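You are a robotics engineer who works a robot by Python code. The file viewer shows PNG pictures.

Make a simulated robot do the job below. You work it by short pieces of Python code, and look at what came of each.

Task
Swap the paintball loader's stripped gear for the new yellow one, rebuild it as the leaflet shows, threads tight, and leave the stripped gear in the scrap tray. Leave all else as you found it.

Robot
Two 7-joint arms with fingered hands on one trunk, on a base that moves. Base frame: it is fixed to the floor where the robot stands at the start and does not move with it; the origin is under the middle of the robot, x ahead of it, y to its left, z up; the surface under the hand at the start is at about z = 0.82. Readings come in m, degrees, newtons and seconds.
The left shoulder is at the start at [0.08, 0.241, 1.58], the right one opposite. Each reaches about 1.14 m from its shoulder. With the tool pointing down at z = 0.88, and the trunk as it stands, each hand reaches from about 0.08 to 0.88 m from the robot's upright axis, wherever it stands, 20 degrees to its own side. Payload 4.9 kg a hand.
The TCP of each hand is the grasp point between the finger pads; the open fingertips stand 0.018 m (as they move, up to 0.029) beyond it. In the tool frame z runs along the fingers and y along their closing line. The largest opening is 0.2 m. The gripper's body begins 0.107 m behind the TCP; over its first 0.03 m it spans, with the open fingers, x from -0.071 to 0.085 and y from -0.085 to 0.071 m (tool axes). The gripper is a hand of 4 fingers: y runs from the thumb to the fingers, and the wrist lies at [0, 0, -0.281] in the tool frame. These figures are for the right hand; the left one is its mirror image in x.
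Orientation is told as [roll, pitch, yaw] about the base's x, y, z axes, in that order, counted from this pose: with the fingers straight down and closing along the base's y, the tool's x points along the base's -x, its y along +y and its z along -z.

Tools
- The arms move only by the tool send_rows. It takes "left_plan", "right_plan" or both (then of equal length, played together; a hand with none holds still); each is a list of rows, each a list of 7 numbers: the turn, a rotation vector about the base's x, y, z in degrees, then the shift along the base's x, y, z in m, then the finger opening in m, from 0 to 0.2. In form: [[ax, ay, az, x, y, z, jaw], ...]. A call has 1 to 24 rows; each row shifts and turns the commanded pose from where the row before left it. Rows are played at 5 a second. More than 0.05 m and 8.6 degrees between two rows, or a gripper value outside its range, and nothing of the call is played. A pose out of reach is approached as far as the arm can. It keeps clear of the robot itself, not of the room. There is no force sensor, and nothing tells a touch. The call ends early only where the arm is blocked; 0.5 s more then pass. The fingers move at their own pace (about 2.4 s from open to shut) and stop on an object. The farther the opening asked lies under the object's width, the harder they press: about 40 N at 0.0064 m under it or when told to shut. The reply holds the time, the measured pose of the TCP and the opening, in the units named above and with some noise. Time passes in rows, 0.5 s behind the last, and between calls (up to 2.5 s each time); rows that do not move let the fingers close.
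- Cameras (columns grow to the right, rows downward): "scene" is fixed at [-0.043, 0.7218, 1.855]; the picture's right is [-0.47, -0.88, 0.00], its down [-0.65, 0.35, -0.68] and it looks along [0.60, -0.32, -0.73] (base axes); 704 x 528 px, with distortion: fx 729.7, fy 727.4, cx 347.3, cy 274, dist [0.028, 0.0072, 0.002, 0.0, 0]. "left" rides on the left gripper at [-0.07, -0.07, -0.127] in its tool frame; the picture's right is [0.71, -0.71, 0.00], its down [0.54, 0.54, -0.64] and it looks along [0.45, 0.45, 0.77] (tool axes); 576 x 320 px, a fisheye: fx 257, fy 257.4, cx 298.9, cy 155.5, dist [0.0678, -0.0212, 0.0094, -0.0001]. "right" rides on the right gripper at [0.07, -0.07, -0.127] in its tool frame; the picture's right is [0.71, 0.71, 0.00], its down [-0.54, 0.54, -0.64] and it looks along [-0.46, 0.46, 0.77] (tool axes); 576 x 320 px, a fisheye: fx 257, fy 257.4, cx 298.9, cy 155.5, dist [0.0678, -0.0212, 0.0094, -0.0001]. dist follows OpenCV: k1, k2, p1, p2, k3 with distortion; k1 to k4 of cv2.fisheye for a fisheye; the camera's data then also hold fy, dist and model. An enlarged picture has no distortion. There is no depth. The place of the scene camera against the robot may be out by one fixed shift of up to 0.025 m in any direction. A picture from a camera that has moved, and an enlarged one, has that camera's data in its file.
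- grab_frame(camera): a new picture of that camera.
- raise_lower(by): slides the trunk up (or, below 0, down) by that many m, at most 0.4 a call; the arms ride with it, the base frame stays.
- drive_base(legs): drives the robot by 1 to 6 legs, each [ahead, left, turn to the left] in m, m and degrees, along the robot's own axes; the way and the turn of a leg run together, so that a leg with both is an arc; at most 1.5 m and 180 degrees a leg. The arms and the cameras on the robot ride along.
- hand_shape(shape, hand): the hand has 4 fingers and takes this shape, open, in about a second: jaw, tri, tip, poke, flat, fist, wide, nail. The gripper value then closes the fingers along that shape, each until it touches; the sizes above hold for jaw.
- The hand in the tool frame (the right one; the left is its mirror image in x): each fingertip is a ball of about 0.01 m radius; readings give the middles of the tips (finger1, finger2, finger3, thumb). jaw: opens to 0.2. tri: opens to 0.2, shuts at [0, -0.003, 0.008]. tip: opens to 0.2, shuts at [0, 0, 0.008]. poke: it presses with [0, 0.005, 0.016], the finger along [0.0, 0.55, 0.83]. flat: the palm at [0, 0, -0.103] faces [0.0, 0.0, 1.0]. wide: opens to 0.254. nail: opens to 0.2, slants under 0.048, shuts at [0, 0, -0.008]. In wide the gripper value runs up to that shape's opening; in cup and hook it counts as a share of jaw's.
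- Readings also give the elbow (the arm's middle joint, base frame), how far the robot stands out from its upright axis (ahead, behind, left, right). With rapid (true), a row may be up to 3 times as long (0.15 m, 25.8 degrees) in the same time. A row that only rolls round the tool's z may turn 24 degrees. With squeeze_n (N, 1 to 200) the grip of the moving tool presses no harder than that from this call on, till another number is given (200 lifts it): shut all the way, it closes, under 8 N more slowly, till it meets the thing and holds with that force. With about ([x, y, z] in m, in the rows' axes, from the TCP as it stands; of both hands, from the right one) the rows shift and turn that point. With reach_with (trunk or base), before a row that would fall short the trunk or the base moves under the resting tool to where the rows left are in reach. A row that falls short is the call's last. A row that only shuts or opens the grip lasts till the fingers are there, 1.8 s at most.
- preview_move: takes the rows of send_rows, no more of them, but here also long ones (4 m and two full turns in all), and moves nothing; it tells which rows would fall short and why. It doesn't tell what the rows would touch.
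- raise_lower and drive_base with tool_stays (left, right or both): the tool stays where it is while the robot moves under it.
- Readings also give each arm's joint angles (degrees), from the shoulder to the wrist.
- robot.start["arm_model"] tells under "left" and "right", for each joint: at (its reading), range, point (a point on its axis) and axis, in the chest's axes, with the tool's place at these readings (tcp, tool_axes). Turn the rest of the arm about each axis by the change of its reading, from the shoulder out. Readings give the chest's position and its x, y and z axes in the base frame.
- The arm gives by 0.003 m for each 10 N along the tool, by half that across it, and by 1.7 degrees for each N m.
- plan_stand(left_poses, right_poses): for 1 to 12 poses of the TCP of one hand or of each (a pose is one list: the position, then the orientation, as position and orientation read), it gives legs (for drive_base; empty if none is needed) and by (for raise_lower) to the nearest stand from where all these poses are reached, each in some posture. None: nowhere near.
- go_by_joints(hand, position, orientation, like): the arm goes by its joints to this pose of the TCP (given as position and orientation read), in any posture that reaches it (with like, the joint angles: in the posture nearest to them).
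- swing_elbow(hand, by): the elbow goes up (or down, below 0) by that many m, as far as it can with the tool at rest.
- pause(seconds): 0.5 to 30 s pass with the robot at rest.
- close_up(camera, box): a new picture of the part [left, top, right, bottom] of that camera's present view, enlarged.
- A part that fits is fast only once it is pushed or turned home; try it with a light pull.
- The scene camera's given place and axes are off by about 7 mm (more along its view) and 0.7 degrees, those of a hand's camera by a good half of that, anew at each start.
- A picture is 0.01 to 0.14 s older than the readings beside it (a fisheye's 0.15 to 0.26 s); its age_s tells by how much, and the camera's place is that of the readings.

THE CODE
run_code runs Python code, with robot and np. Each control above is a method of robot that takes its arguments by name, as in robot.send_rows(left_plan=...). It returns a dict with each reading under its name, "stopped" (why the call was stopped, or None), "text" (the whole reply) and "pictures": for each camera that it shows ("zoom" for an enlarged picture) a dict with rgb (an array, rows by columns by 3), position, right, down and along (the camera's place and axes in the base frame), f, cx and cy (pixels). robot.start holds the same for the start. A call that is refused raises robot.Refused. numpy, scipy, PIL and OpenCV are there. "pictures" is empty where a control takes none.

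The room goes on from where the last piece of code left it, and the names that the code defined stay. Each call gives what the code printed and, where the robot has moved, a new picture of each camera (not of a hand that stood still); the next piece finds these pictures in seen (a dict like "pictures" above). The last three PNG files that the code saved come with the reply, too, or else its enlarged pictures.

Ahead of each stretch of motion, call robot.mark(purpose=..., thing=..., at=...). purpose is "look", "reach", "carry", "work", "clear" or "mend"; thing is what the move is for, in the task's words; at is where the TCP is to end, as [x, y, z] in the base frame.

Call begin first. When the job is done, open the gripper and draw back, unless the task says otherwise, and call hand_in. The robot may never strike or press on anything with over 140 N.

Request:
begin()

```text
The code runs in /workdir/runs/start0.
time_s: 0.0
left_position: [0.3998, 0.5479, 1.0434]
left_orientation: [-0.1, 0.0, 0.1]
left_opening: 0.2
left_shape: jaw
left_fingertips: [[-0.1095, 0.0003, 0.0082], [-0.0001, 0.1097, 0.0083], [0.1099, 0.0003, 0.0067], [0.0003, -0.1102, 0.0076]]
left_joint angles: [-64.2, -39.7, 82.3, 119.4, 41.5, -107.5, 89.3]
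left_elbow: [-0.0057, 0.5106, 1.2323]
right_position: [0.5831, 0.0673, 1.0356]
right_orientation: [-0.1, 0.2, 0.1]
right_opening: 0.1999
right_shape: jaw
right_fingertips: [[0.1082, 0.0, 0.0087], [-0.0002, 0.1088, 0.0082], [-0.1097, 0.0002, 0.0079], [0.0004, -0.1101, 0.0082]]
right_joint angles: [-44.6, 21.4, 17.1, 95.1, -6.8, -115.3, -64.3]
right_elbow: [0.2317, -0.1085, 1.1772]
trunk travel left (down, up): [-0.598, 0.242]
robot x, y, heading: [0.0014, -0.0021, 0.2]
stands out: [0.704, 0.3, 0.669, 0.347]
chest position: [0.0047, 0.0026, 1.5796]
chest axes: [[1.0, 0.0, -0.0026], [0.0, 1.0, -0.0025], [0.0026, 0.0025, 1.0]]
at 0 s; pictures: scene, right, left
```

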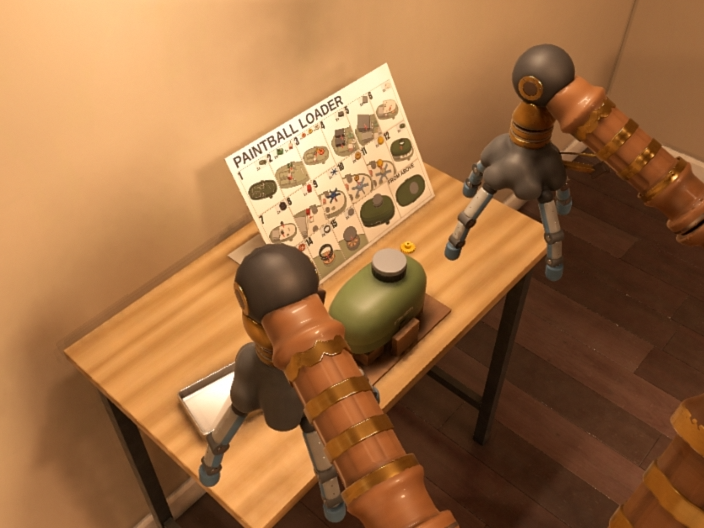

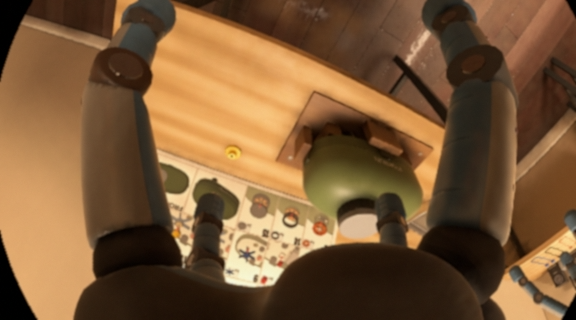

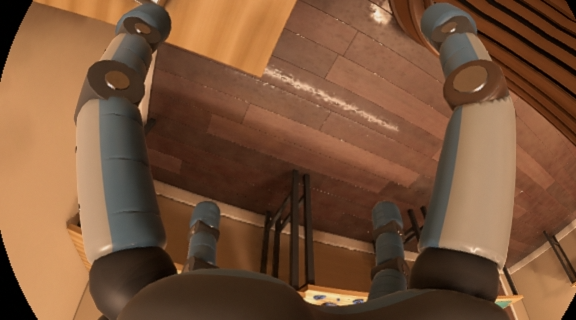

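```python
from PIL import Image
import pprint
print(robot.start.keys())
pprint.pprint(robot.start['arm_model'])
r=robot.close_up(camera='scene',box=[215,55,445,290])
print(r['text'])
print({k:v for k,v in r['pictures']['zoom'].items() if k!='rgb'}, r['pictures']['zoom']['rgb'].shape)
print({k:v for k,v in robot.start['pictures']['right'].items() if k!='rgb'})
```

```text
dict_keys(['stopped', 'text', 'time_s', 'left_position', 'left_orientation', 'left_opening', 'left_shape', 'left_fingertips', 'left_joint angles', 'left_elbow', 'right_position', 'right_orientation', 'right_opening', 'right_shape', 'right_fingertips', 'right_joint angles', 'right_elbow', 'trunk travel left (down, up)', 'robot x, y, heading', 'stands out', 'chest position', 'chest axes', 'pictures', 'arm_model'])
{'left': {'at': [-64.19, -39.72, 82.25, 119.37, 41.54, -107.51, 89.26],
          'axis': [[-0.0026, -0.0025, 1.0],
                   [-0.9003, -0.4353, -0.0034],
                   [0.2762, -0.5772, 0.7685],
                   [0.212, -0.7433, -0.6345],
                   [-0.9524, -0.0116, -0.3047],
                   [0.0134, -0.9999, -0.0038],
                   [-0.0039, -0.0039, 1.0]],
          'point': [[0.0757, 0.2367, 0.1112],
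                    [0.076, 0.237, 0.0009],
                    [0.0389, 0.3144, -0.1022],
                    [-0.0088, 0.5091, -0.3462],
                    [0.1261, 0.5384, -0.3353],
                    [0.3935, 0.5416, -0.2498],
                    [0.3937, 0.5419, -0.3198]],
          'range': [[-107.0, 107.0],
                    [-66.0, 124.0],
                    [-147.0, 147.0],
                    [2.0, 147.0],
                    [-164.0, 164.0],
                    [-115.0, 115.0],
                    [-172.0, 172.0]],
          'slides': [False, False, False, False, False, False, False],
          'tcp': [0.3946, 0.5427, -0.5305],
          'tool_axes': [[-1.0, -0.0004, -0.0039],
                        [-0.0004, 1.0, 0.0039],
                        [0.0039, 0.0039, -1.0]]},
 'right': {'at': [-44.61, 21.39, 17.07, 95.1, -6.76, -115.34, -64.25],
           'axis': [[0.0026, 0.0025, -1.0],
                    [0.7023, -0.7119, 0.0],
                    [0.262, 0.2584, -0.9298],
                    [0.4771, -0.8722, -0.108],
                    [0.8123, 0.3908, 0.433],
                    [0.4343, -0.9008, -0.0019],
                    [0.0041, 0.0041, -1.0]],
           'point': [[0.0757, -0.2451, 0.11],
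                     [0.076, -0.2449, -0.0003],
                     [0.1111, -0.2102, -0.125],
                     [0.2278, -0.1121, -0.4015],
                     [0.349, -0.0483, -0.3814],
                     [0.5771, 0.0614, -0.2598],
                     [0.5773, 0.0617, -0.3298]],
           'range': [[-107.0, 107.0],
                     [-66.0, 124.0],
                     [-147.0, 147.0],
                     [2.0, 147.0],
                     [-164.0, 164.0],
                     [-115.0, 115.0],
                     [-172.0, 172.0]],
           'slides': [False, False, False, False, False, False, False],
           'tcp': [0.5782, 0.0625, -0.5405],
           'tool_axes': [[-1.0, 0.0001, -0.0041],
                         [0.0001, 1.0, 0.0041],
                         [0.0041, 0.0041, -1.0]]}}
2.23 times; it has an f, cx and cy of its own
{'position': array([-0.043 ,  0.7218,  1.855 ]), 'right': array([-0.4723, -0.8814,  0.    ]), 'down': array([-0.6459,  0.3461, -0.6804]), 'along': array([ 0.5998, -0.3214, -0.7328]), 'f': 1625.3, 'cx': 390.4, 'cy': 488.9, 'age_s': 0.041} (525, 704, 3)
{'position': array([ 5.1630e-01, -6.0000e-04,  1.1643e+00]), 'right': array([-7.070e-01,  7.072e-01, -7.000e-04]), 'down': array([0.5416, 0.5421, 0.6425]), 'along': array([ 0.4547,  0.4539, -0.7663]), 'f': 257.0, 'cx': 298.9, 'cy': 155.5, 'fy': 257.4, 'dist': array([ 0.0678, -0.0212,  0.0094, -0.0001]), 'model': 'fisheye', 'age_s': 0.178}
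at 0 s; pictures: 002_zoom.png
```

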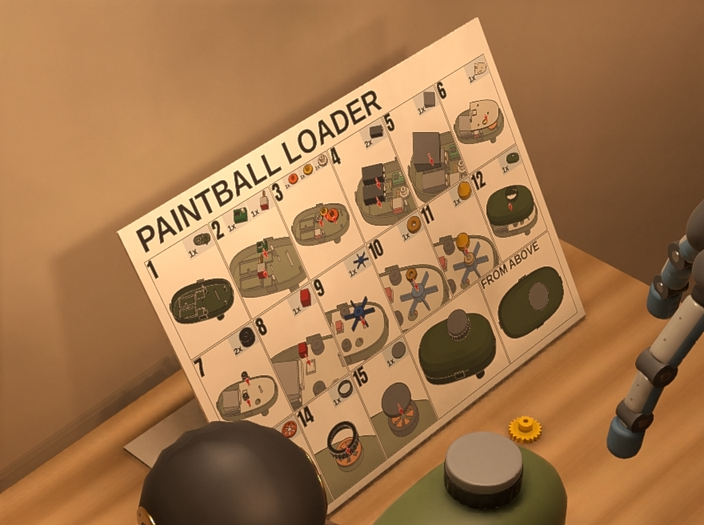

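```python
import cv2
def zoom(cam,box):
    return robot.close_up(camera=cam,box=box)['pictures']['zoom']
def ray(p,u,v):
    if p.get('model')=='fisheye':
        K=np.array([[p['f'],0,p['cx']],[0,p['fy'],p['cy']],[0,0,1]])
        x,y=cv2.fisheye.undistortPoints(np.array([[[u,v]]],float),K,np.array(p['dist']))[0,0]
    elif 'dist' in p and p['dist'] is not None:
        K=np.array([[p['f'],0,p['cx']],[0,p.get('fy',p['f']),p['cy']],[0,0,1]])
        x,y=cv2.undistortPoints(np.array([[[u,v]]],float),K,np.array(p['dist']))[0,0]
    else:
        x,y=(u-p['cx'])/p['f'],(v-p['cy'])/p['f']
    d=np.array(p['along'])+x*np.array(p['right'])+y*np.array(p['down'])
    return np.array(p['position']),d/np.linalg.norm(d)
def proj(p,X):
    X=np.atleast_2d(np.array(X,float))-np.array(p['position'])
    c=np.stack([X@p['right'],X@p['down'],X@p['along']],1)
    K=np.array([[p['f'],0,p['cx']],[0,p.get('fy',p['f']),p['cy']],[0,0,1]])
    if p.get('model')=='fisheye':
        return cv2.fisheye.projectPoints(c[:,None,:],np.zeros(3),np.zeros(3),K,np.array(p['dist']))[0][:,0]
    D=np.array(p['dist']) if p.get('dist') is not None else np.zeros(5)
    return cv2.projectPoints(c,np.zeros(3),np.zeros(3),K,D)[0][:,0]
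def onz(p,u,v,z):
    o,d=ray(p,u,v); return o+d*(z-o[2])/d[2]
def tri(*rays):
    A=np.zeros((3,3));b=np.zeros(3)
    for o,d in rays:
        M=np.eye(3)-np.outer(d,d);A+=M;b+=M@o
    X=np.linalg.solve(A,b)
    return X,[float(np.linalg.norm(np.cross(X-o,d))) for o,d in rays]
S0=robot.start['pictures']['scene']
Z0=r['pictures']['zoom']
# leaflet corners in Z0
cs=np.array([[117,232],[477,17],[585,317],[255,562]],float)
tiles=[]
for (x,y) in [(222,125),(265,95),(310,75),(335,58),(250,170),(295,150),(335,130),(345,160),(280,205),(320,190)]:
    tiles.append(zoom('scene',[x,y,x+117,y+88]))
    print(tiles[-1]['f'],tiles[-1]['rgb'].shape, tiles[-1]['along'])
```

```text
4339.2 (525, 704, 3) [ 0.5998 -0.3214 -0.7328]
4339.2 (525, 704, 3) [ 0.5998 -0.3214 -0.7328]
4343.3 (525, 704, 3) [ 0.5998 -0.3214 -0.7328]
4347.4 (525, 704, 3) [ 0.5998 -0.3214 -0.7328]
4339.2 (525, 704, 3) [ 0.5998 -0.3214 -0.7328]
4339.2 (525, 704, 3) [ 0.5998 -0.3214 -0.7328]
4339.2 (525, 704, 3) [ 0.5998 -0.3214 -0.7328]
4339.2 (525, 704, 3) [ 0.5998 -0.3214 -0.7328]
4339.2 (525, 704, 3) [ 0.5998 -0.3214 -0.7328]
4335.0 (525, 704, 3) [ 0.5998 -0.3214 -0.7328]
at 0 s; pictures: 010_zoom.png, 011_zoom.png, 012_zoom.png
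```

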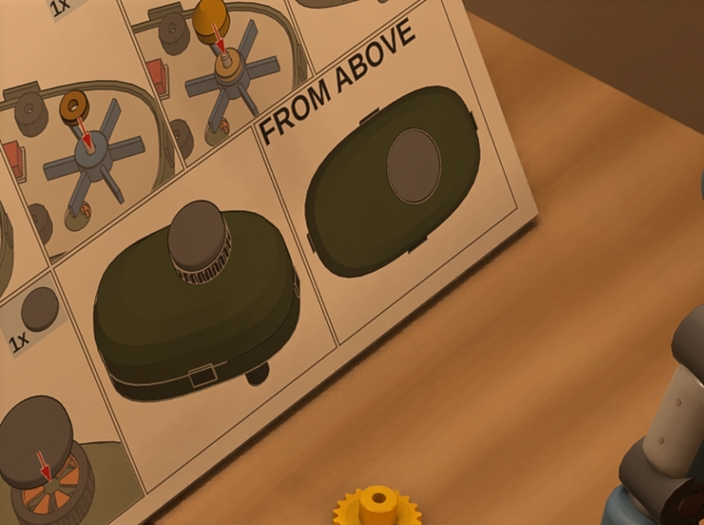

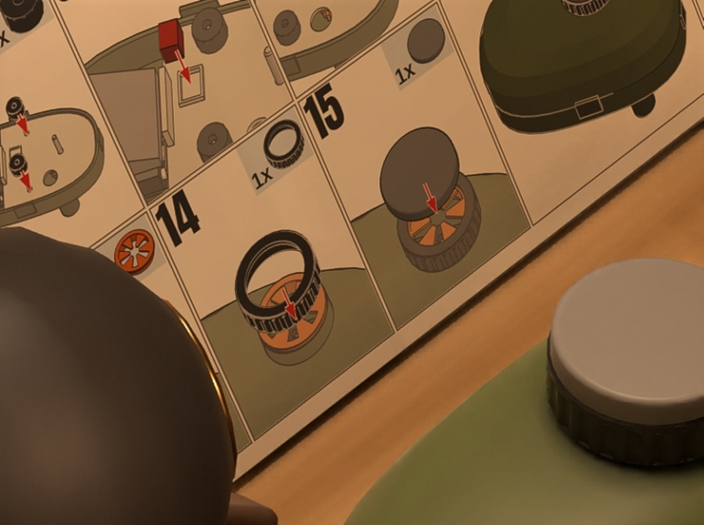

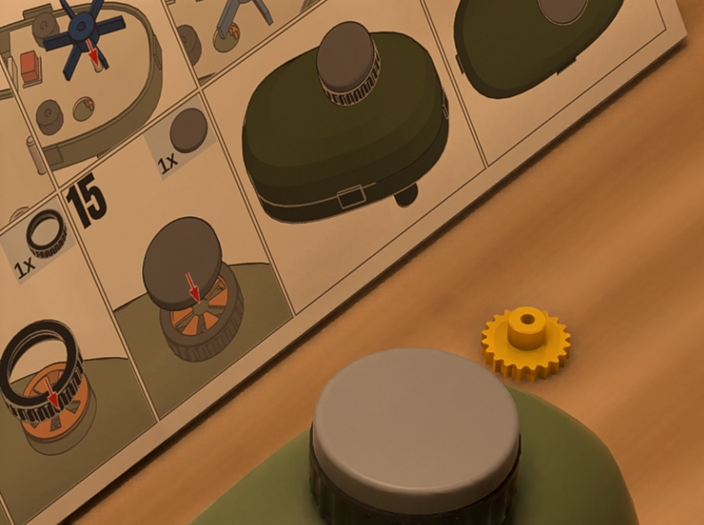

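```python
def dirs_from_px(p,pts):
    pts=np.asarray(pts,float)
    return np.stack([(pts[...,0]-p['cx'])/p['f'],(pts[...,1]-p['cy'])/p['f']],-1)
for (x,y) in [(220,110),(240,160),(245,200),(320,100),(290,110),(262,130),(275,225),(345,95)]:
    tiles.append(zoom('scene',[x,y,x+117,y+88]))
W,H=3000,2000
nc=dirs_from_px(Z0,cs).astype(np.float32)
Hm=cv2.getPerspectiveTransform(np.array([[0,0],[W,0],[W,H],[0,H]],np.float32),nc)
acc=np.zeros((H,W,3));wt=np.zeros((H,W))
for t in tiles:
    K=np.array([[t['f'],0,t['cx']],[0,t['f'],t['cy']],[0,0,1]])
    M=K@Hm
    im=t['rgb'].astype(np.float32)
    w=np.ones(im.shape[:2],np.float32);w[:2]=0;w[-2:]=0;w[:,:2]=0;w[:,-2:]=0
    a=cv2.warpPerspective(im,M,(W,H),flags=cv2.INTER_CUBIC|cv2.WARP_INVERSE_MAP)
    b=cv2.warpPerspective(w,M,(W,H),flags=cv2.INTER_LINEAR|cv2.WARP_INVERSE_MAP)
    acc+=a*b[...,None];wt+=b
flat=acc/np.maximum(wt,1e-3)[...,None]
white=np.percentile(flat.reshape(-1,3),80,axis=0)
flat=np.clip(flat/white*235,0,255).astype(np.uint8)
Image.fromarray(flat).resize((1500,1000),Image.LANCZOS).save('leaf.png')
Image.fromarray(flat[250:850,0:1550]).save('l1.png')
Image.fromarray(flat[250:850,1450:3000]).save('l2.png')
```

```text
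at 0 s; pictures: leaf.png, l1.png, l2.png
```

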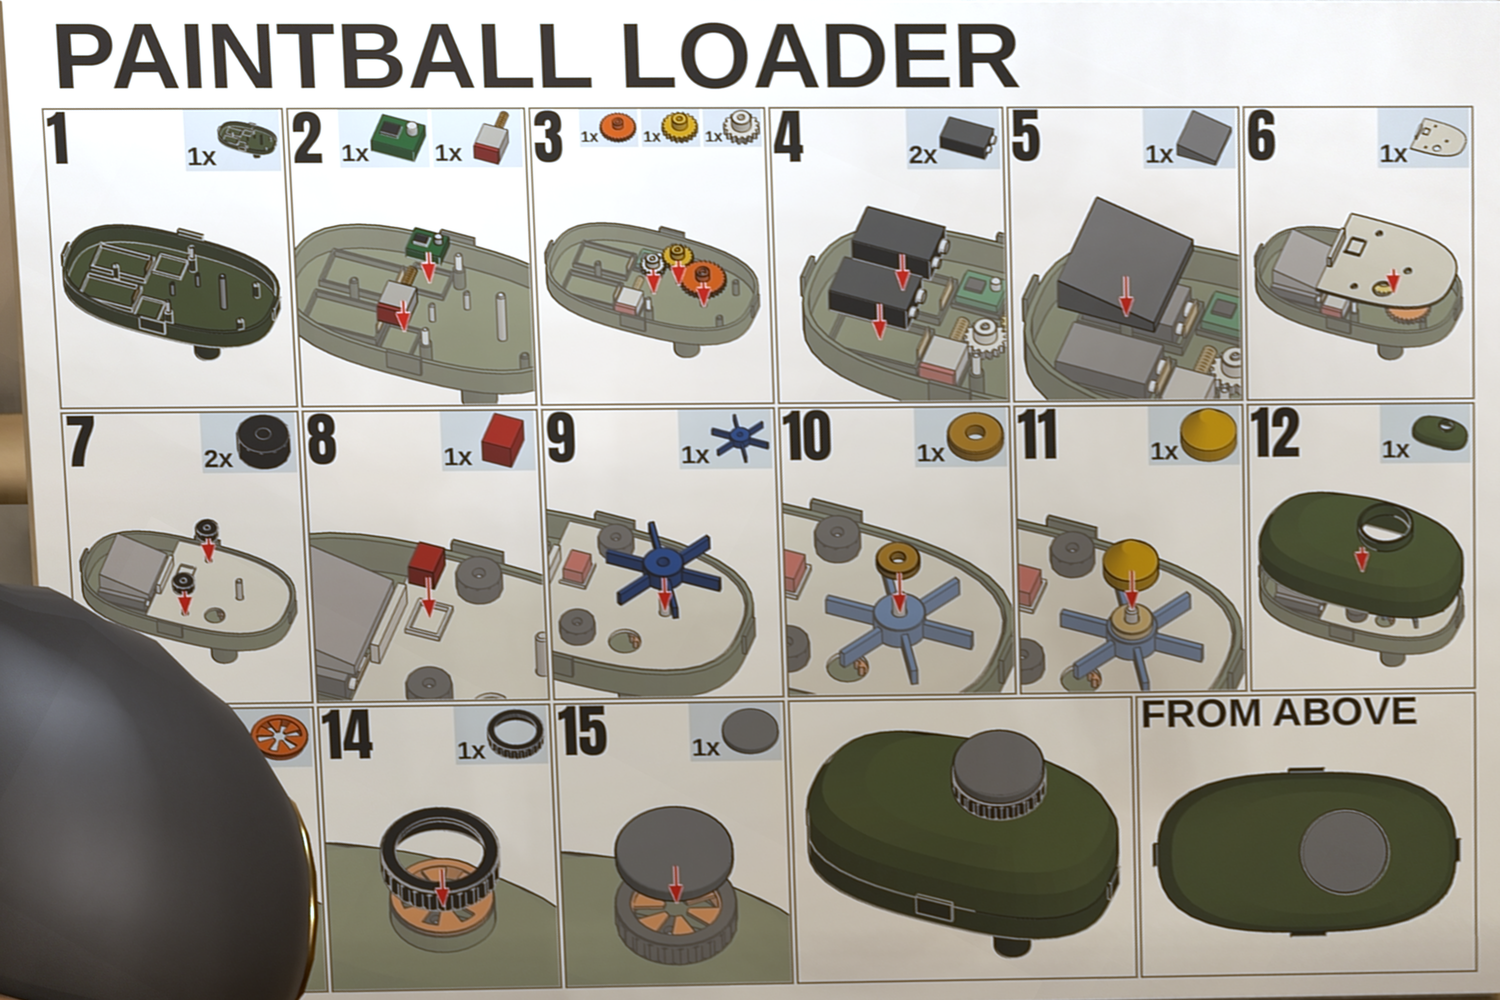

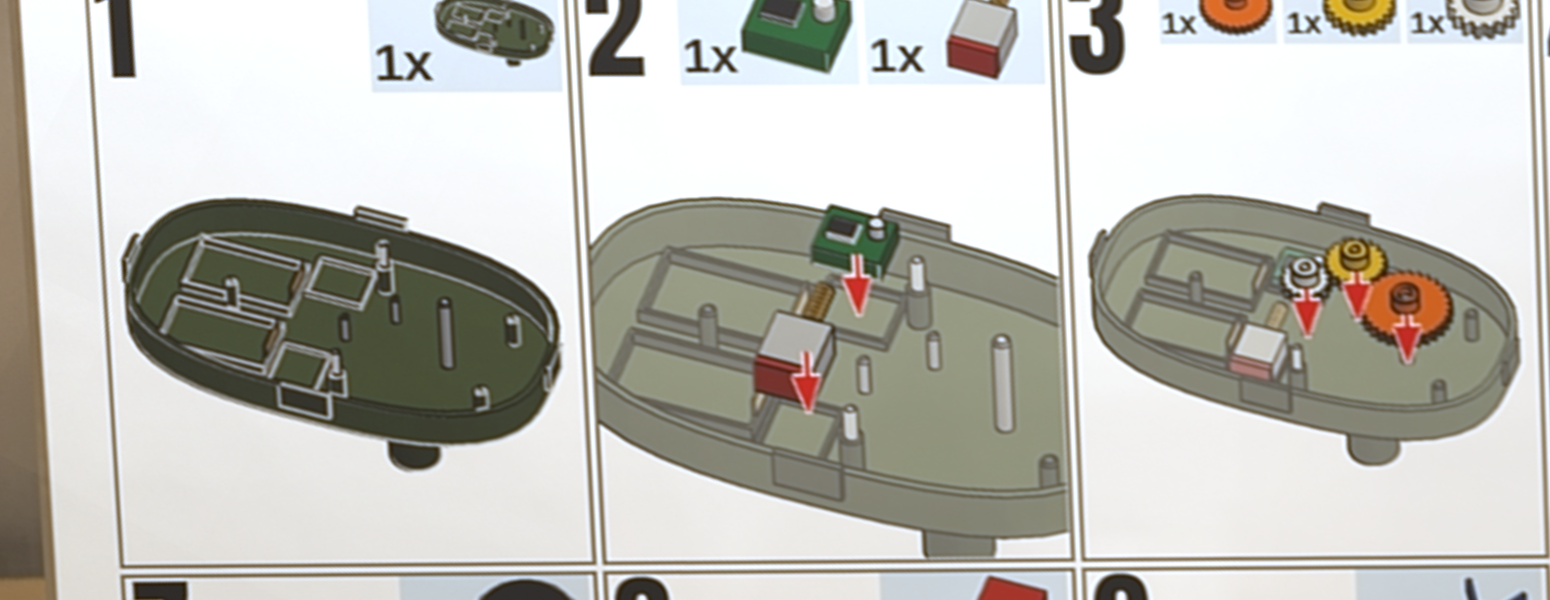

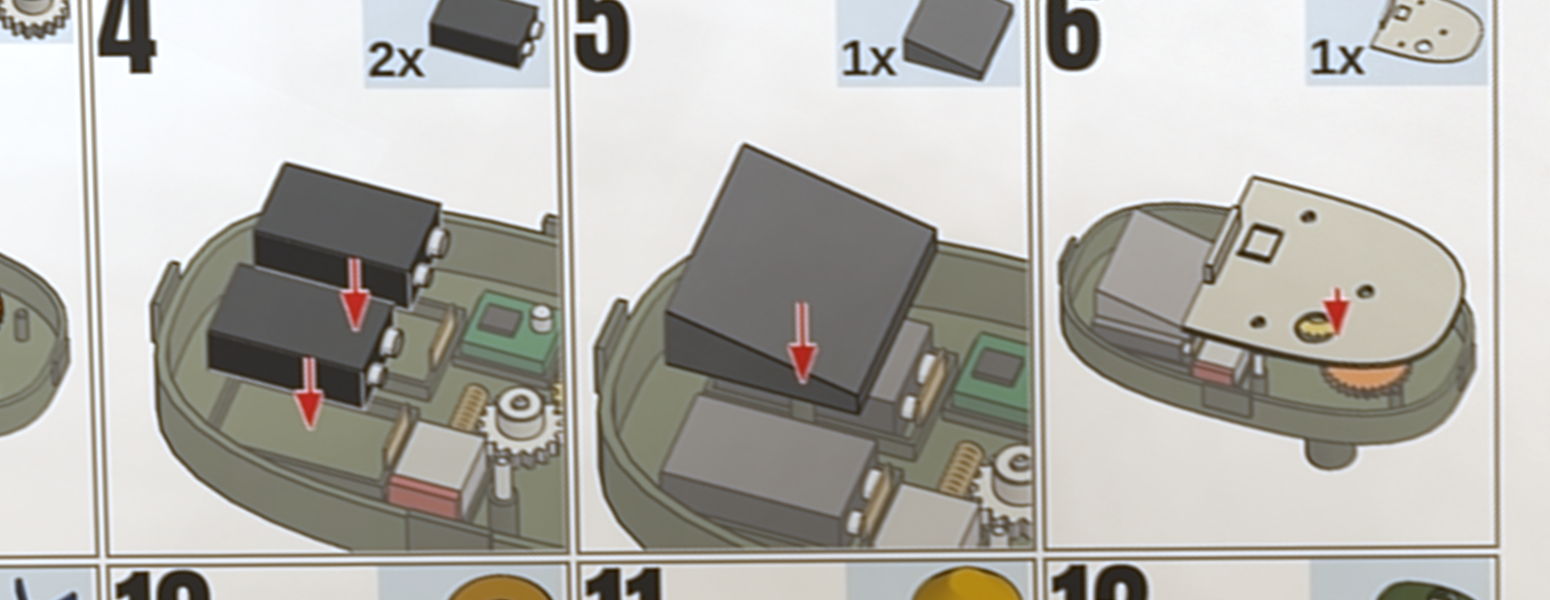

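```python
Image.fromarray(flat[800:1420,100:1600]).save('l3.png')
Image.fromarray(flat[800:1420,1500:3000]).save('l4.png')
ZL=zoom('scene',[315,235,465,385]);Image.fromarray(ZL['rgb']).resize((1408,1050),Image.CUBIC if hasattr(Image,'CUBIC') else Image.BICUBIC).save('zl.png')
```

```text
at 0 s; pictures: l3.png, l4.png, zl.png
```

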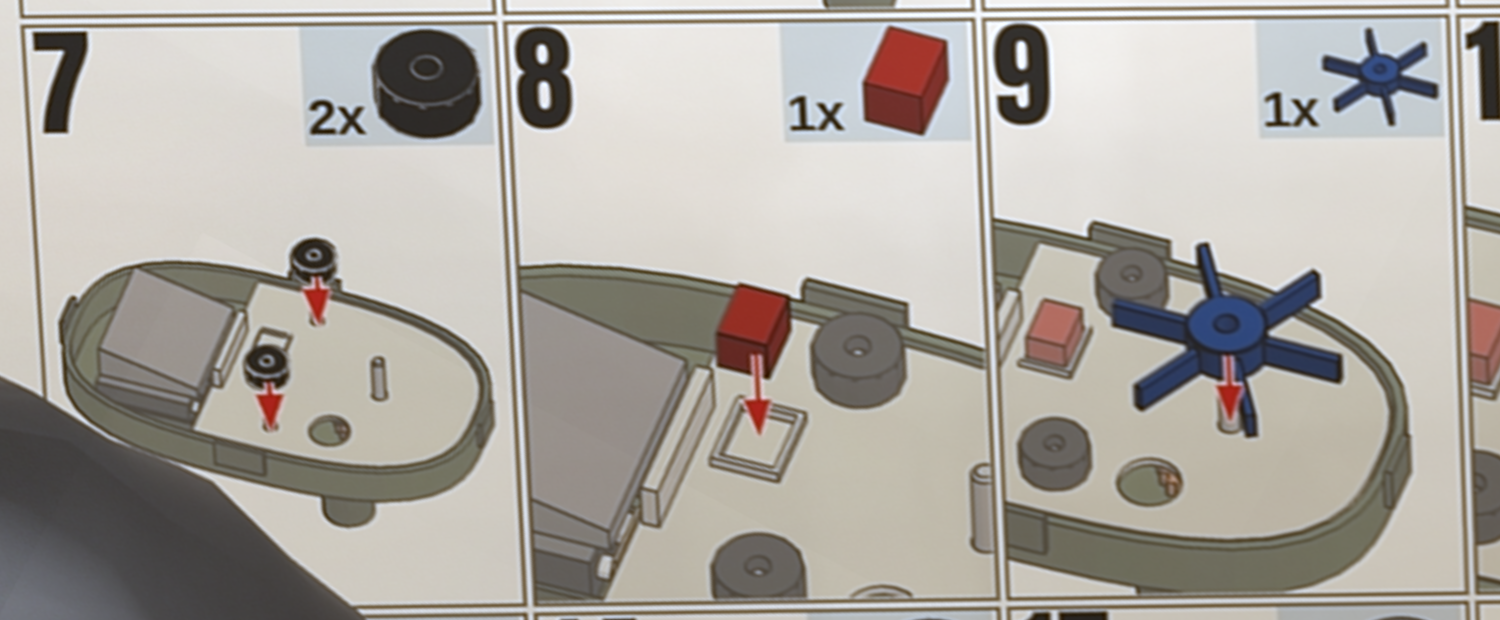

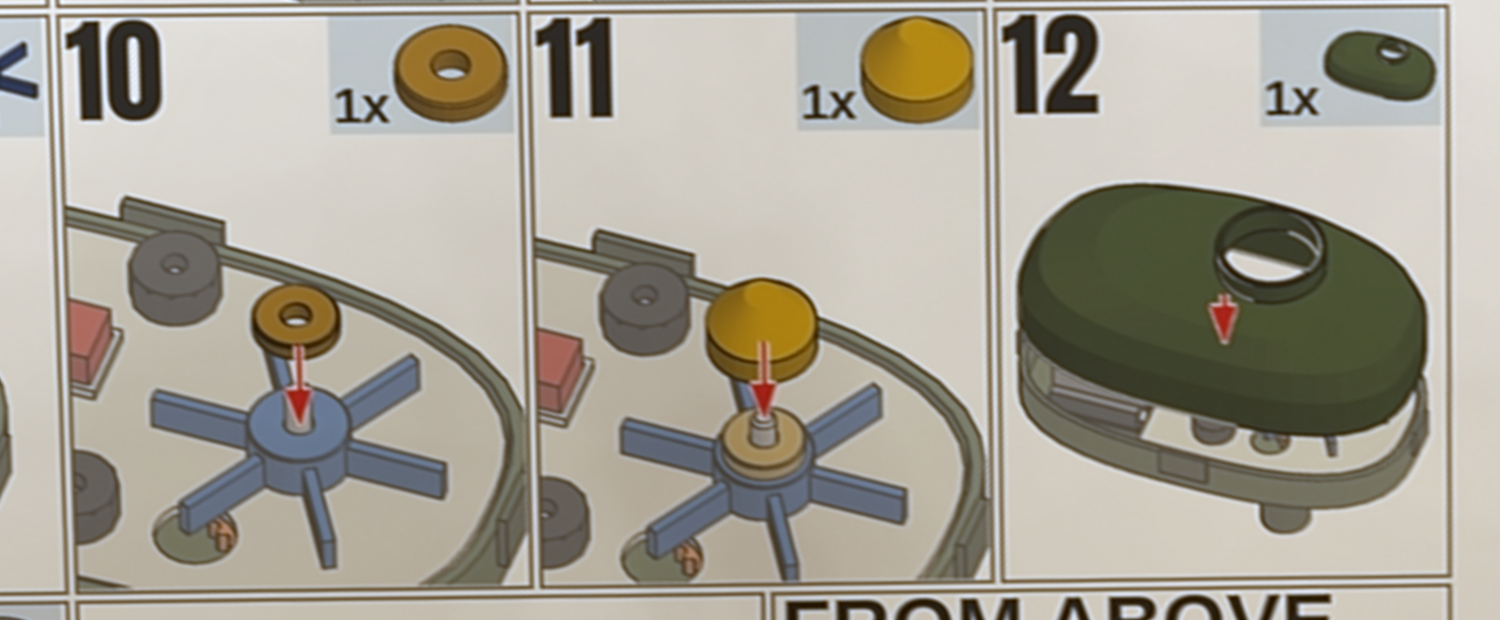

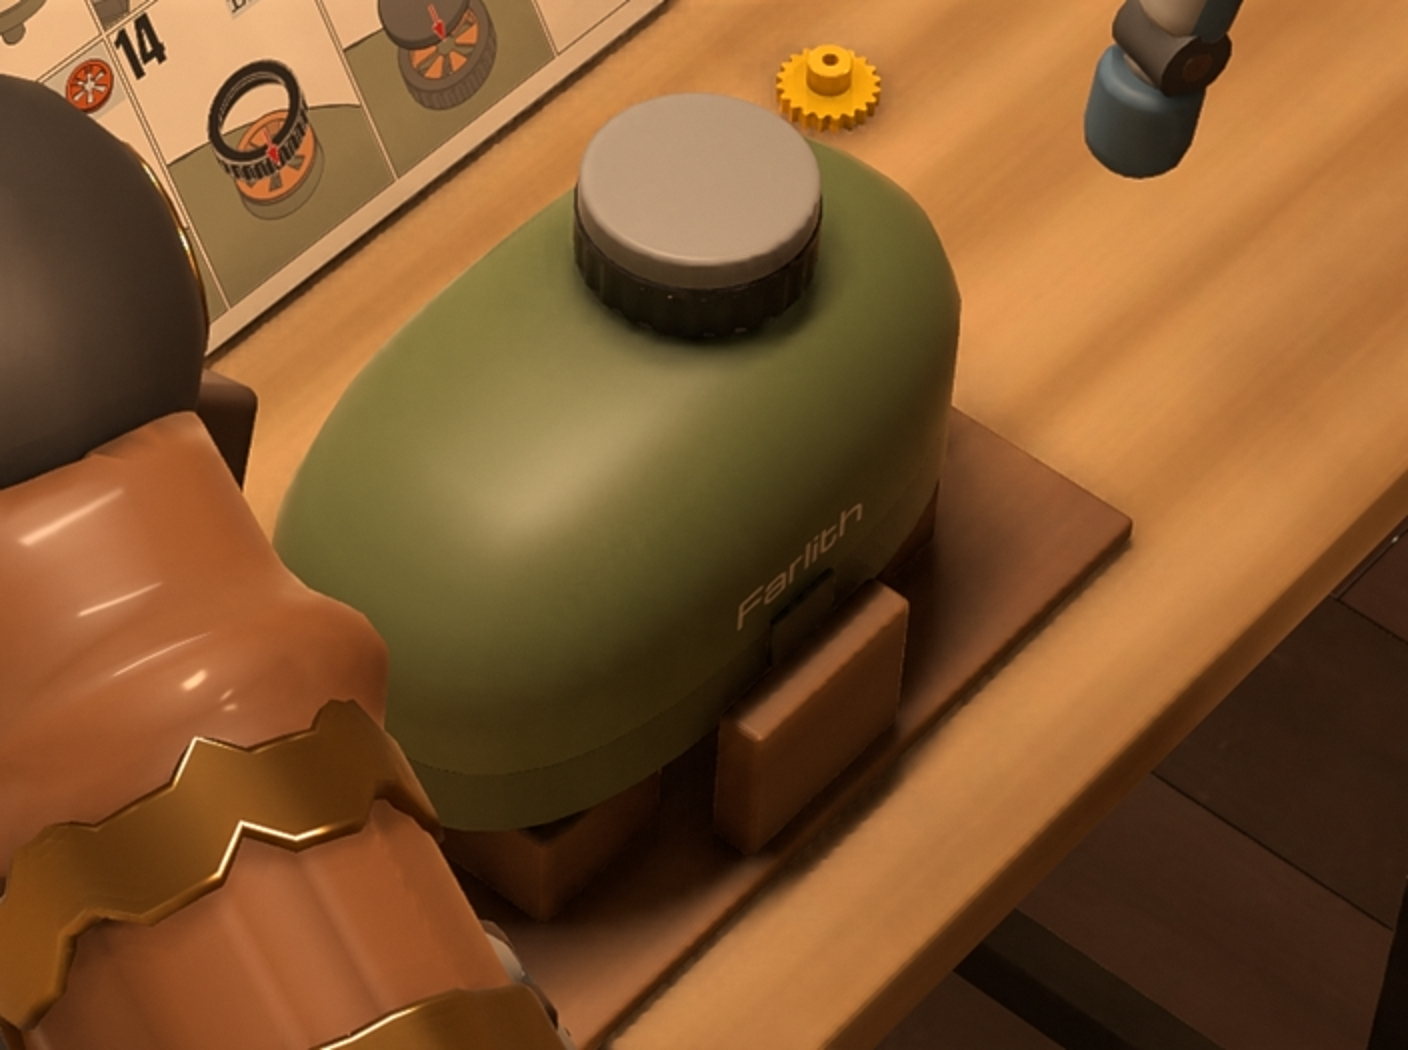

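```python
def save(p,name,s=2):
    im=Image.fromarray(p['rgb']); im.resize((int(im.width*s),int(im.height*s)),Image.BICUBIC).save(name)
RZ=zoom('right',[262,75,452,255]);save(RZ,'a.png')
RZ2=zoom('right',[185,120,281,185]);save(RZ2,'b.png',1)
print({k:v for k,v in RZ.items() if k!='rgb'},RZ['rgb'].shape)
ST=zoom('scene',[50,130,570,520]);save(ST,'c.png',2)
```

```text
{'position': array([ 5.1630e-01, -6.0000e-04,  1.1643e+00]), 'right': array([-7.070e-01,  7.072e-01, -7.000e-04]), 'down': array([0.5416, 0.5421, 0.6425]), 'along': array([ 0.4547,  0.4539, -0.7663]), 'f': 682.8, 'cx': 102.5, 'cy': 256.4, 'age_s': 0.178} (576, 576, 3)
at 0 s; pictures: a.png, b.png, c.png
```

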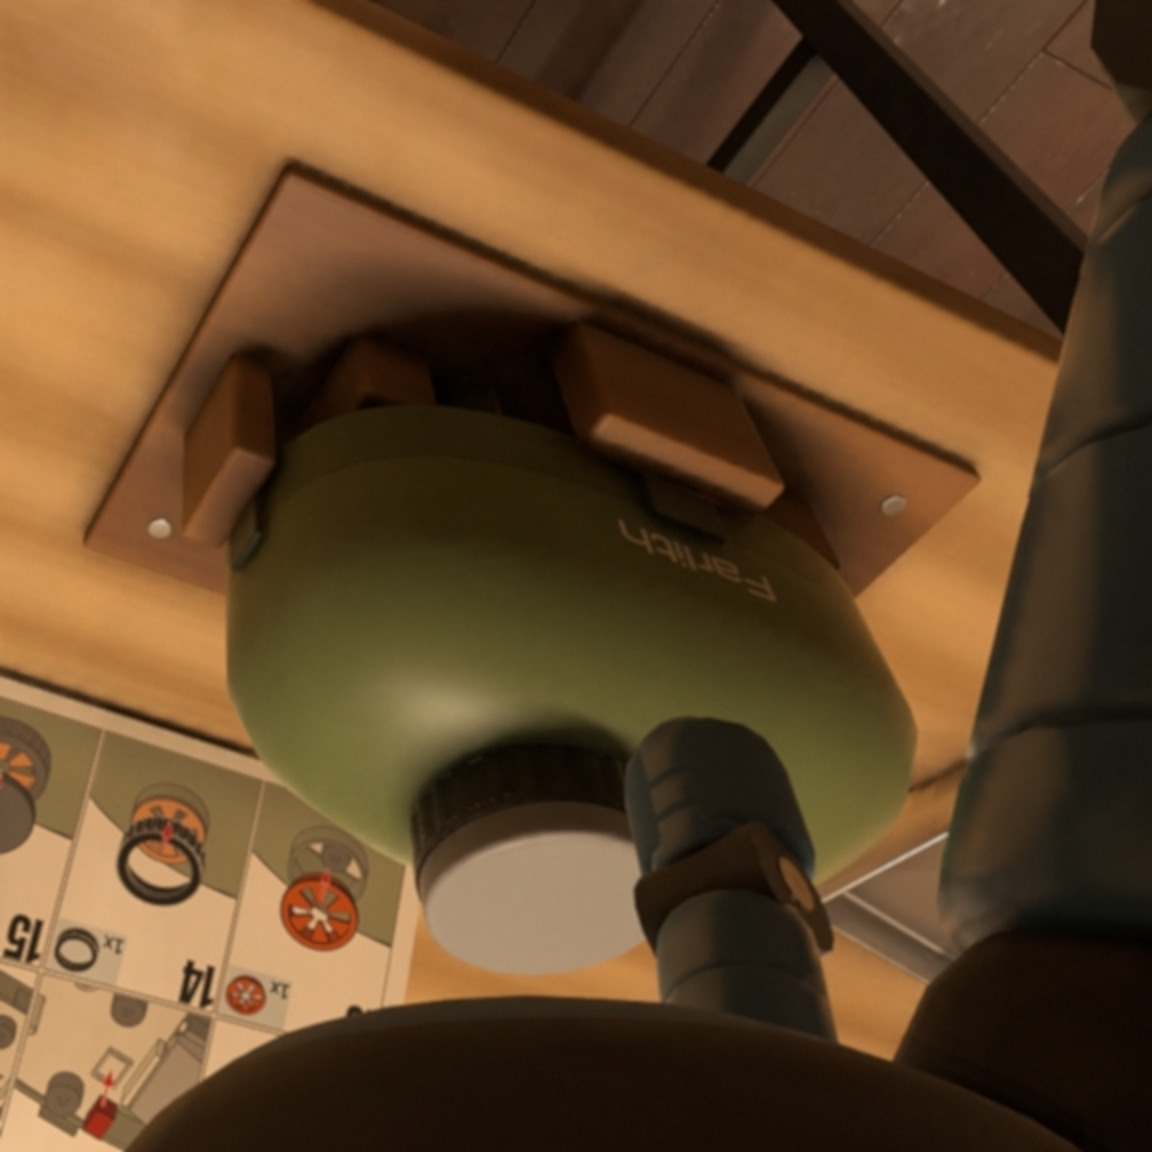

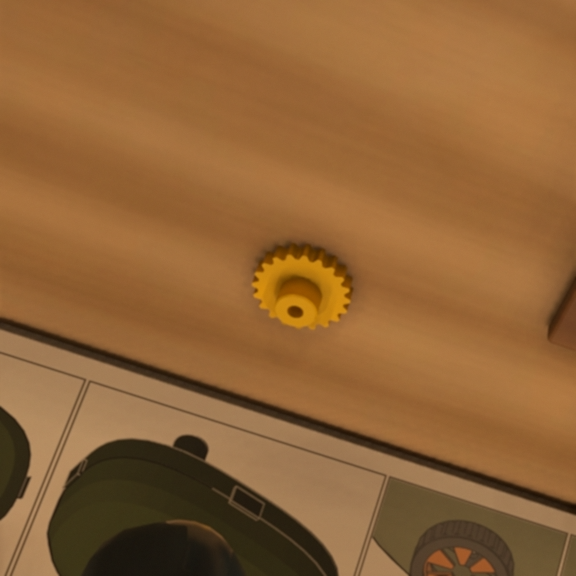

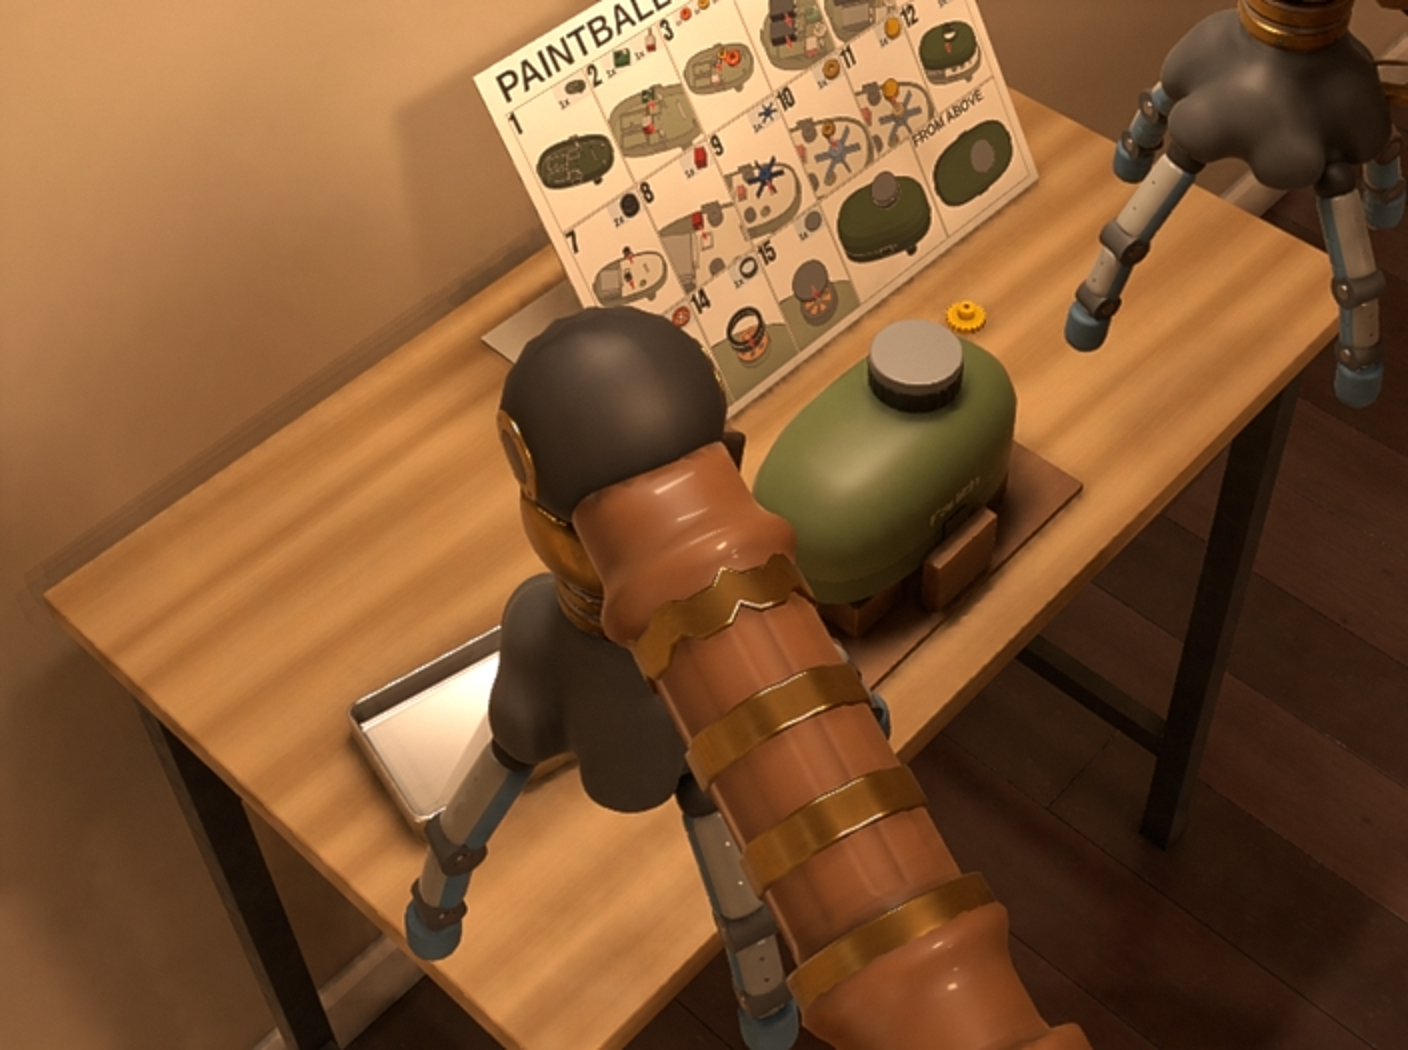

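```python
np.set_printoptions(precision=4,suppress=True,linewidth=160)
def R2(p,u,v,s=2): return ray(p,(u+0.5)/s-0.5,(v+0.5)/s-0.5)
print('gear',tri(R2(ZL,830,59),R2(RZ2,295,311,1)))
print('cap',tri(R2(ZL,699,180),R2(RZ,542,899)))
print('cradle corner',tri(R2(ZL,1132,522),R2(RZ,291,167)))
print('block c1',tri(R2(ZL,906,603),R2(RZ,609,417)))
print('block c2',tri(R2(ZL,752,738),R2(RZ,781,488)))
print('F',tri(R2(ZL,738,629),R2(RZ,770,577)))
print('h',tri(R2(ZL,862,524),R2(RZ,619,519)))
for n,(u,v) in dict(tl=(45,597),nl=(0,0),r=(1335,255),far=(1010,95),edge1=(1290,380),edge2=(600,1045),edge3=(500,1010),leafR=(1039,182),leafL=(735,415),tray1=(350,707),tray2=(420,830),tray3=(500,627),stand=(482,340),gear=(966,318)).items():
    print(n,onz(ST,u/2,v/2,0.82))
for n,(u,v) in dict(c1=(291,167),c2=(978,475),c3=(85,542)).items(): print(n,onz(RZ,u/2,v/2,0.826))
```

```text
gear (array([0.8145, 0.1218, 0.8191]), [0.005482316341889468, 0.0054823163418896885])
cap (array([0.6654, 0.2601, 0.9728]), [0.005838697852303568, 0.00583869785230364])
cradle corner (array([0.6265, 0.1382, 0.8172]), [0.008429269043263717, 0.008429269043264073])
block c1 (array([0.599 , 0.2317, 0.8681]), [0.007167132444599147, 0.00716713244459894])
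block c2 (array([0.5797, 0.287 , 0.8683]), [0.008056427807265367, 0.008056427807265364])
F (array([0.5921, 0.2858, 0.8961]), [0.007656415190373291, 0.007656415190373756])
h (array([0.609 , 0.2411, 0.8937]), [0.006603910677970404, 0.006603910677970678])
tl [0.8744 0.7931 0.82  ]
nl [1.5499 0.6706 0.82  ]
r [ 0.7346 -0.1581  0.82  ]
far [ 1.0174 -0.0424  0.82  ]
edge1 [ 0.6456 -0.046   0.82  ]
edge2 [0.4235 0.5982 0.82  ]
edge3 [0.4683 0.6389 0.82  ]
leafR [ 0.9133 -0.004   0.82  ]
leafL [0.8044 0.3225 0.82  ]
tray1 [0.6985 0.6456 0.82  ]
tray2 [0.5959 0.6379 0.82  ]
tray3 [0.7113 0.5397 0.82  ]
stand [0.9587 0.453  0.82  ]
gear [0.8101 0.1271 0.82  ]
c1 [0.6157 0.1309 0.826 ]
c2 [0.5333 0.3613 0.826 ]
c3 [0.7539 0.1807 0.826 ]
at 0 s; pictures: none, as the robot has not moved
```

```python
for i in range(4):
    g=robot.grab_frame(camera='right')
    print(g.keys() if i==0 else '', g.get('right_position'),g.get('right_orientation'),g['pictures']['right']['position'],g['pictures']['right']['along'],g['text'])
F1=zoom('scene',[430,160,590,290]);save(F1,'a.png')
F2=zoom('scene',[185,385,395,528]);save(F2,'b.png')
print([m for m in dir(robot) if not m.startswith('_')])
```

```text
dict_keys(['stopped', 'text', 'taken', 'pictures']) None None [ 0.5163 -0.0006  1.1643] [ 0.4547  0.4539 -0.7663] taken
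 None None [ 0.5163 -0.0006  1.1643] [ 0.4547  0.4539 -0.7663] taken
 None None [ 0.5163 -0.0006  1.1643] [ 0.4547  0.4539 -0.7663] taken
 None None [ 0.5163 -0.0006  1.1643] [ 0.4547  0.4539 -0.7663] taken
['Refused', 'start']
at 0 s; pictures: a.png, b.png
```

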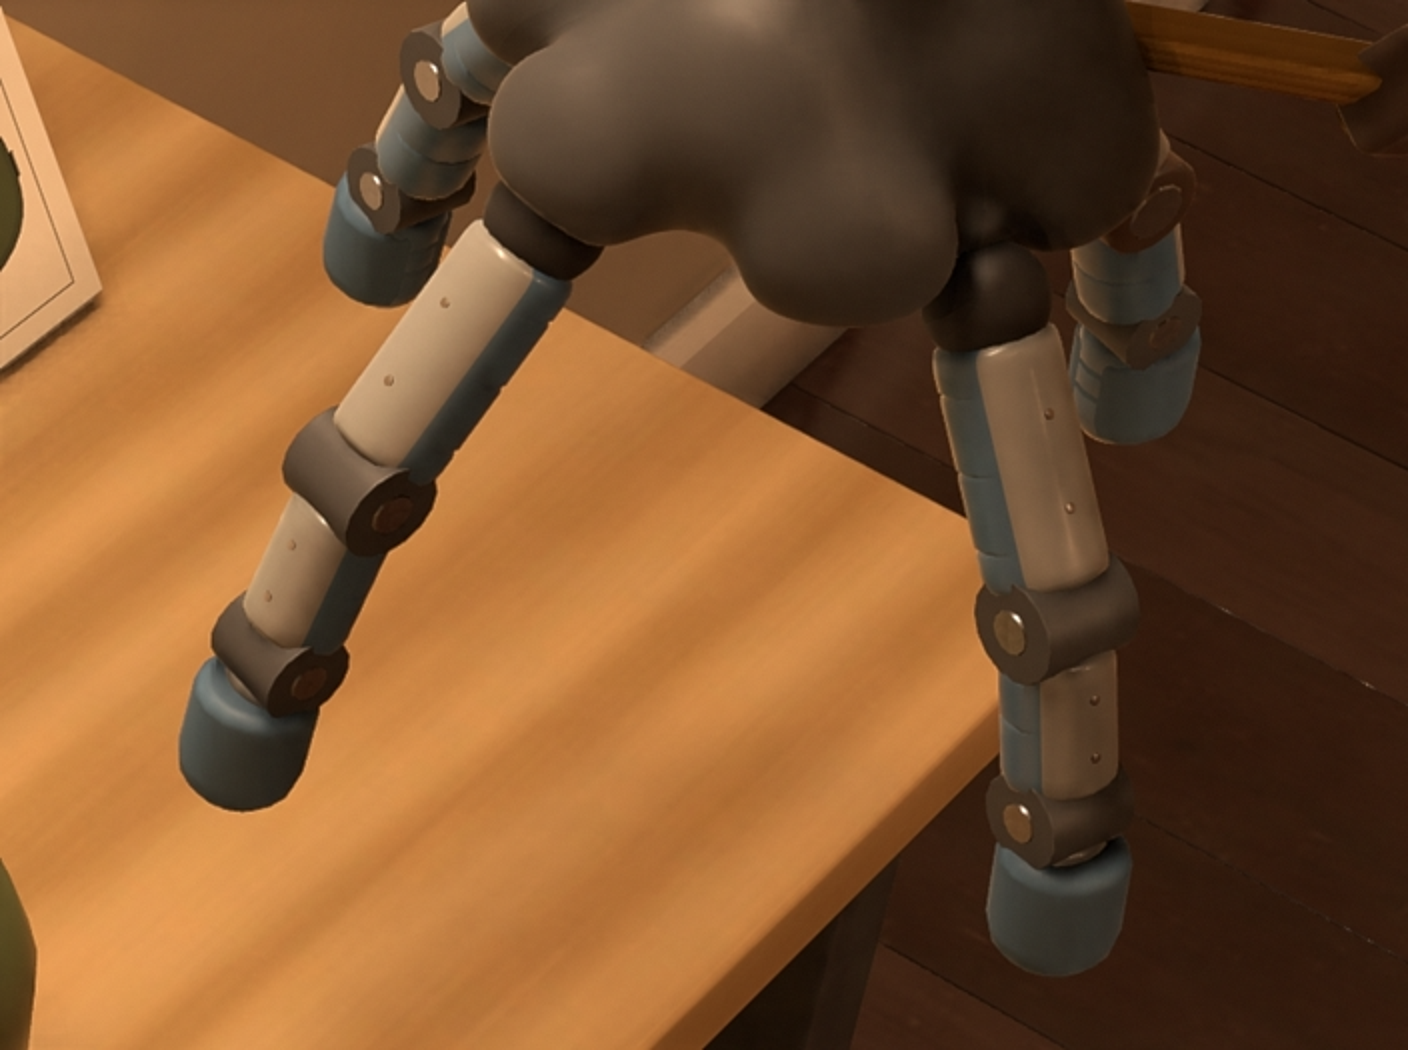

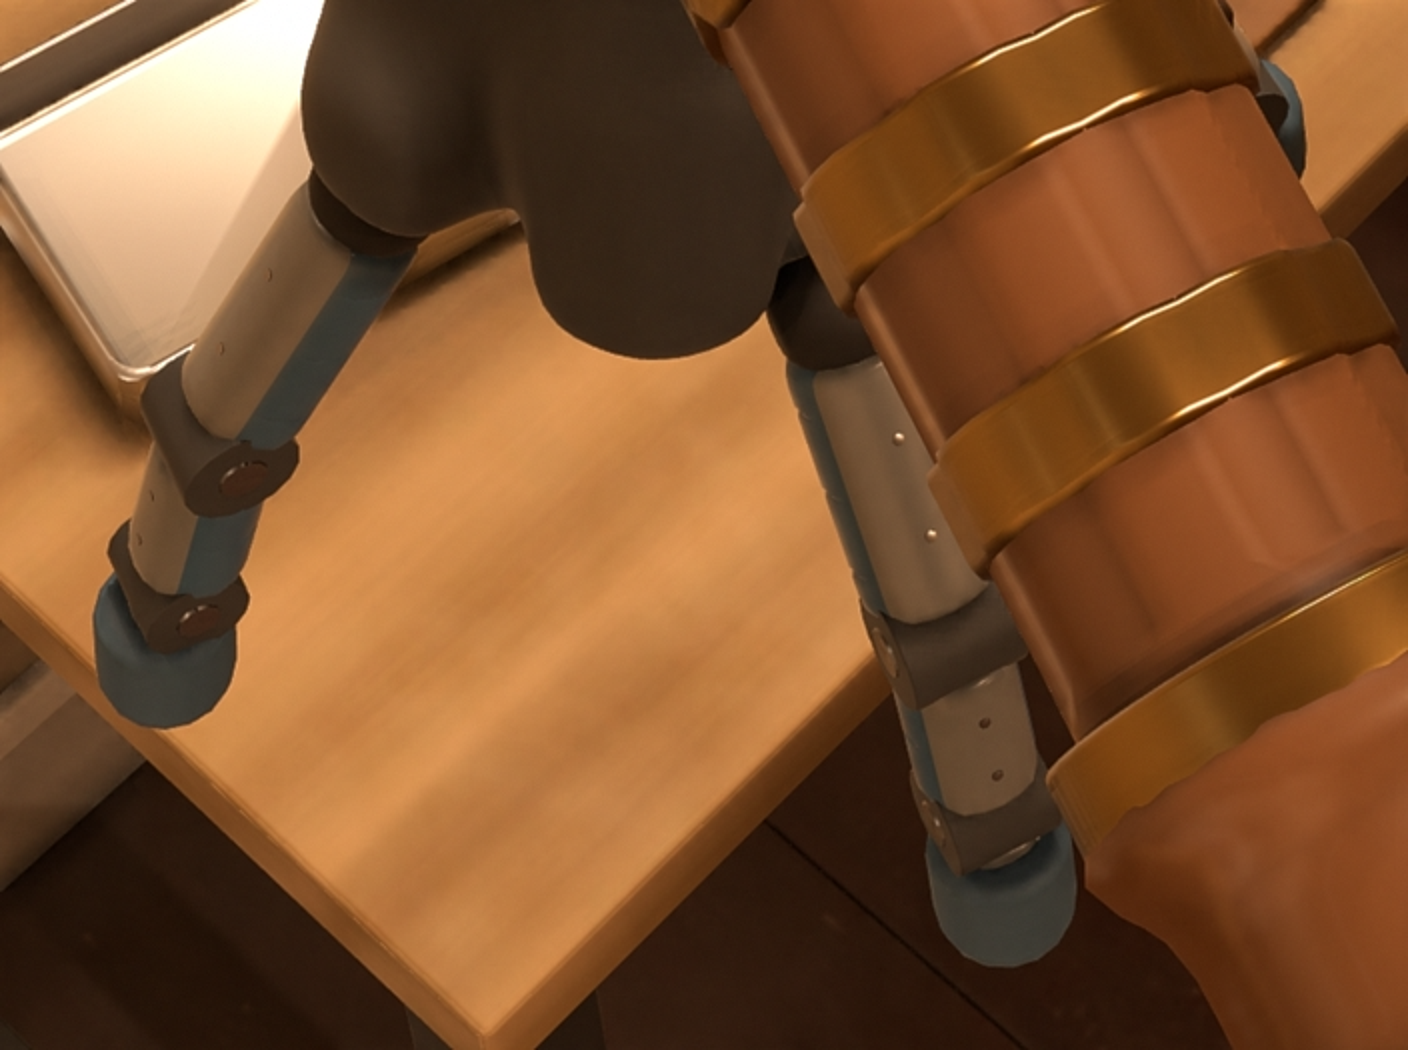

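```python
from scipy.spatial.transform import Rotation as Rot
from scipy.optimize import least_squares
R0=np.diag([-1.,1,-1])
def Rof(o): return Rot.from_euler('xyz',o,degrees=True).as_matrix()@R0
def tipsW(g,h): return np.array(g[h+'_position'])+np.array(g[h+'_fingertips'])@Rof(g[h+'_orientation']).T
st=robot.start
print(tipsW(st,'right'),tipsW(st,'left'))
print(proj(F1,tipsW(st,'right'))*2); print(proj(F2,tipsW(st,'left'))*2)
print(F1['f']*2*0.01/np.linalg.norm(tipsW(st,'right')-F1['position'],axis=1))
print(proj(st['pictures']['right'],tipsW(st,'right')))
print(proj(st['pictures']['left'],tipsW(st,'left')))
```

```text
[[ 0.4749  0.0671  1.0273]
 [ 0.5831  0.1761  1.0272]
 [ 0.6928  0.0677  1.0273]
 [ 0.5829 -0.0428  1.0276]] [[0.5093 0.5484 1.0352]
 [0.3997 0.6576 1.0349]
 [0.2899 0.548  1.0367]
 [0.3997 0.4377 1.036 ]]
[[1129.2737  931.524 ]
 [ 337.4955  768.1842]
 [ 466.6073  273.9436]
 [1207.8867  413.6591]]
[[ 551.2682    0.7777]
 [ 244.5076  681.4646]
 [1064.2457  915.2763]
 [1299.1903  186.9597]]
[49.9777 50.1035 45.679  45.5874]
[[440.9791  19.6168]
 [387.73   205.6447]
 [211.8707 206.3706]
 [156.8647  17.2291]]
[[156.6357  25.4798]
 [211.7307 210.0506]
 [387.7953 211.5813]
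 [444.49    25.0156]]
at 0 s; pictures: none, as the robot has not moved
```

```python
src=r'''
import numpy as np, cv2, copy
from scipy.spatial.transform import Rotation as Rot
from scipy.optimize import least_squares
from PIL import Image, ImageDraw
def Cmat(p):
    M=np.stack([p['right'],p['down'],p['along']],1); U,_,V=np.linalg.svd(M); return U@V
def withpose(p,pos,C):
    q=dict(p); q['position']=np.array(pos); q['right'],q['down'],q['along']=C[:,0],C[:,1],C[:,2]; return q
def norm_xy(p,uv):
    uv=np.asarray(uv,float).reshape(-1,1,2)
    K=np.array([[p['f'],0,p['cx']],[0,p.get('fy',p['f']),p['cy']],[0,0,1]])
    if p.get('model')=='fisheye': return cv2.fisheye.undistortPoints(uv,K,np.array(p['dist']))[:,0]
    if p.get('dist') is not None: return cv2.undistortPoints(uv,K,np.array(p['dist']))[:,0]
    return (uv[:,0]-[p['cx'],p['cy']])/p['f']
def camdir(p,uv):
    xy=norm_xy(p,uv); d=np.c_[xy,np.ones(len(xy))]; return d/np.linalg.norm(d,axis=1)[:,None]
'''
exec(src)
print(RZ['along'],st['pictures']['right']['along'])
# leaflet features: SIFT between flat mosaic and hand-camera enlargements
sift=cv2.SIFT_create(4000)
flat_s=cv2.resize(flat,(1500,1000),interpolation=cv2.INTER_AREA)
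RL=zoom('right',[150,150,345,300]);save(RL,'a.png')
print(RL['f'],RL['cx'],RL['cy'],RL['along'])
```

```text
[ 0.4547  0.4539 -0.7663] [ 0.4547  0.4539 -0.7663]
634.6 450.0 77.2 [ 0.4547  0.4539 -0.7663]
at 0 s; pictures: a.png
```

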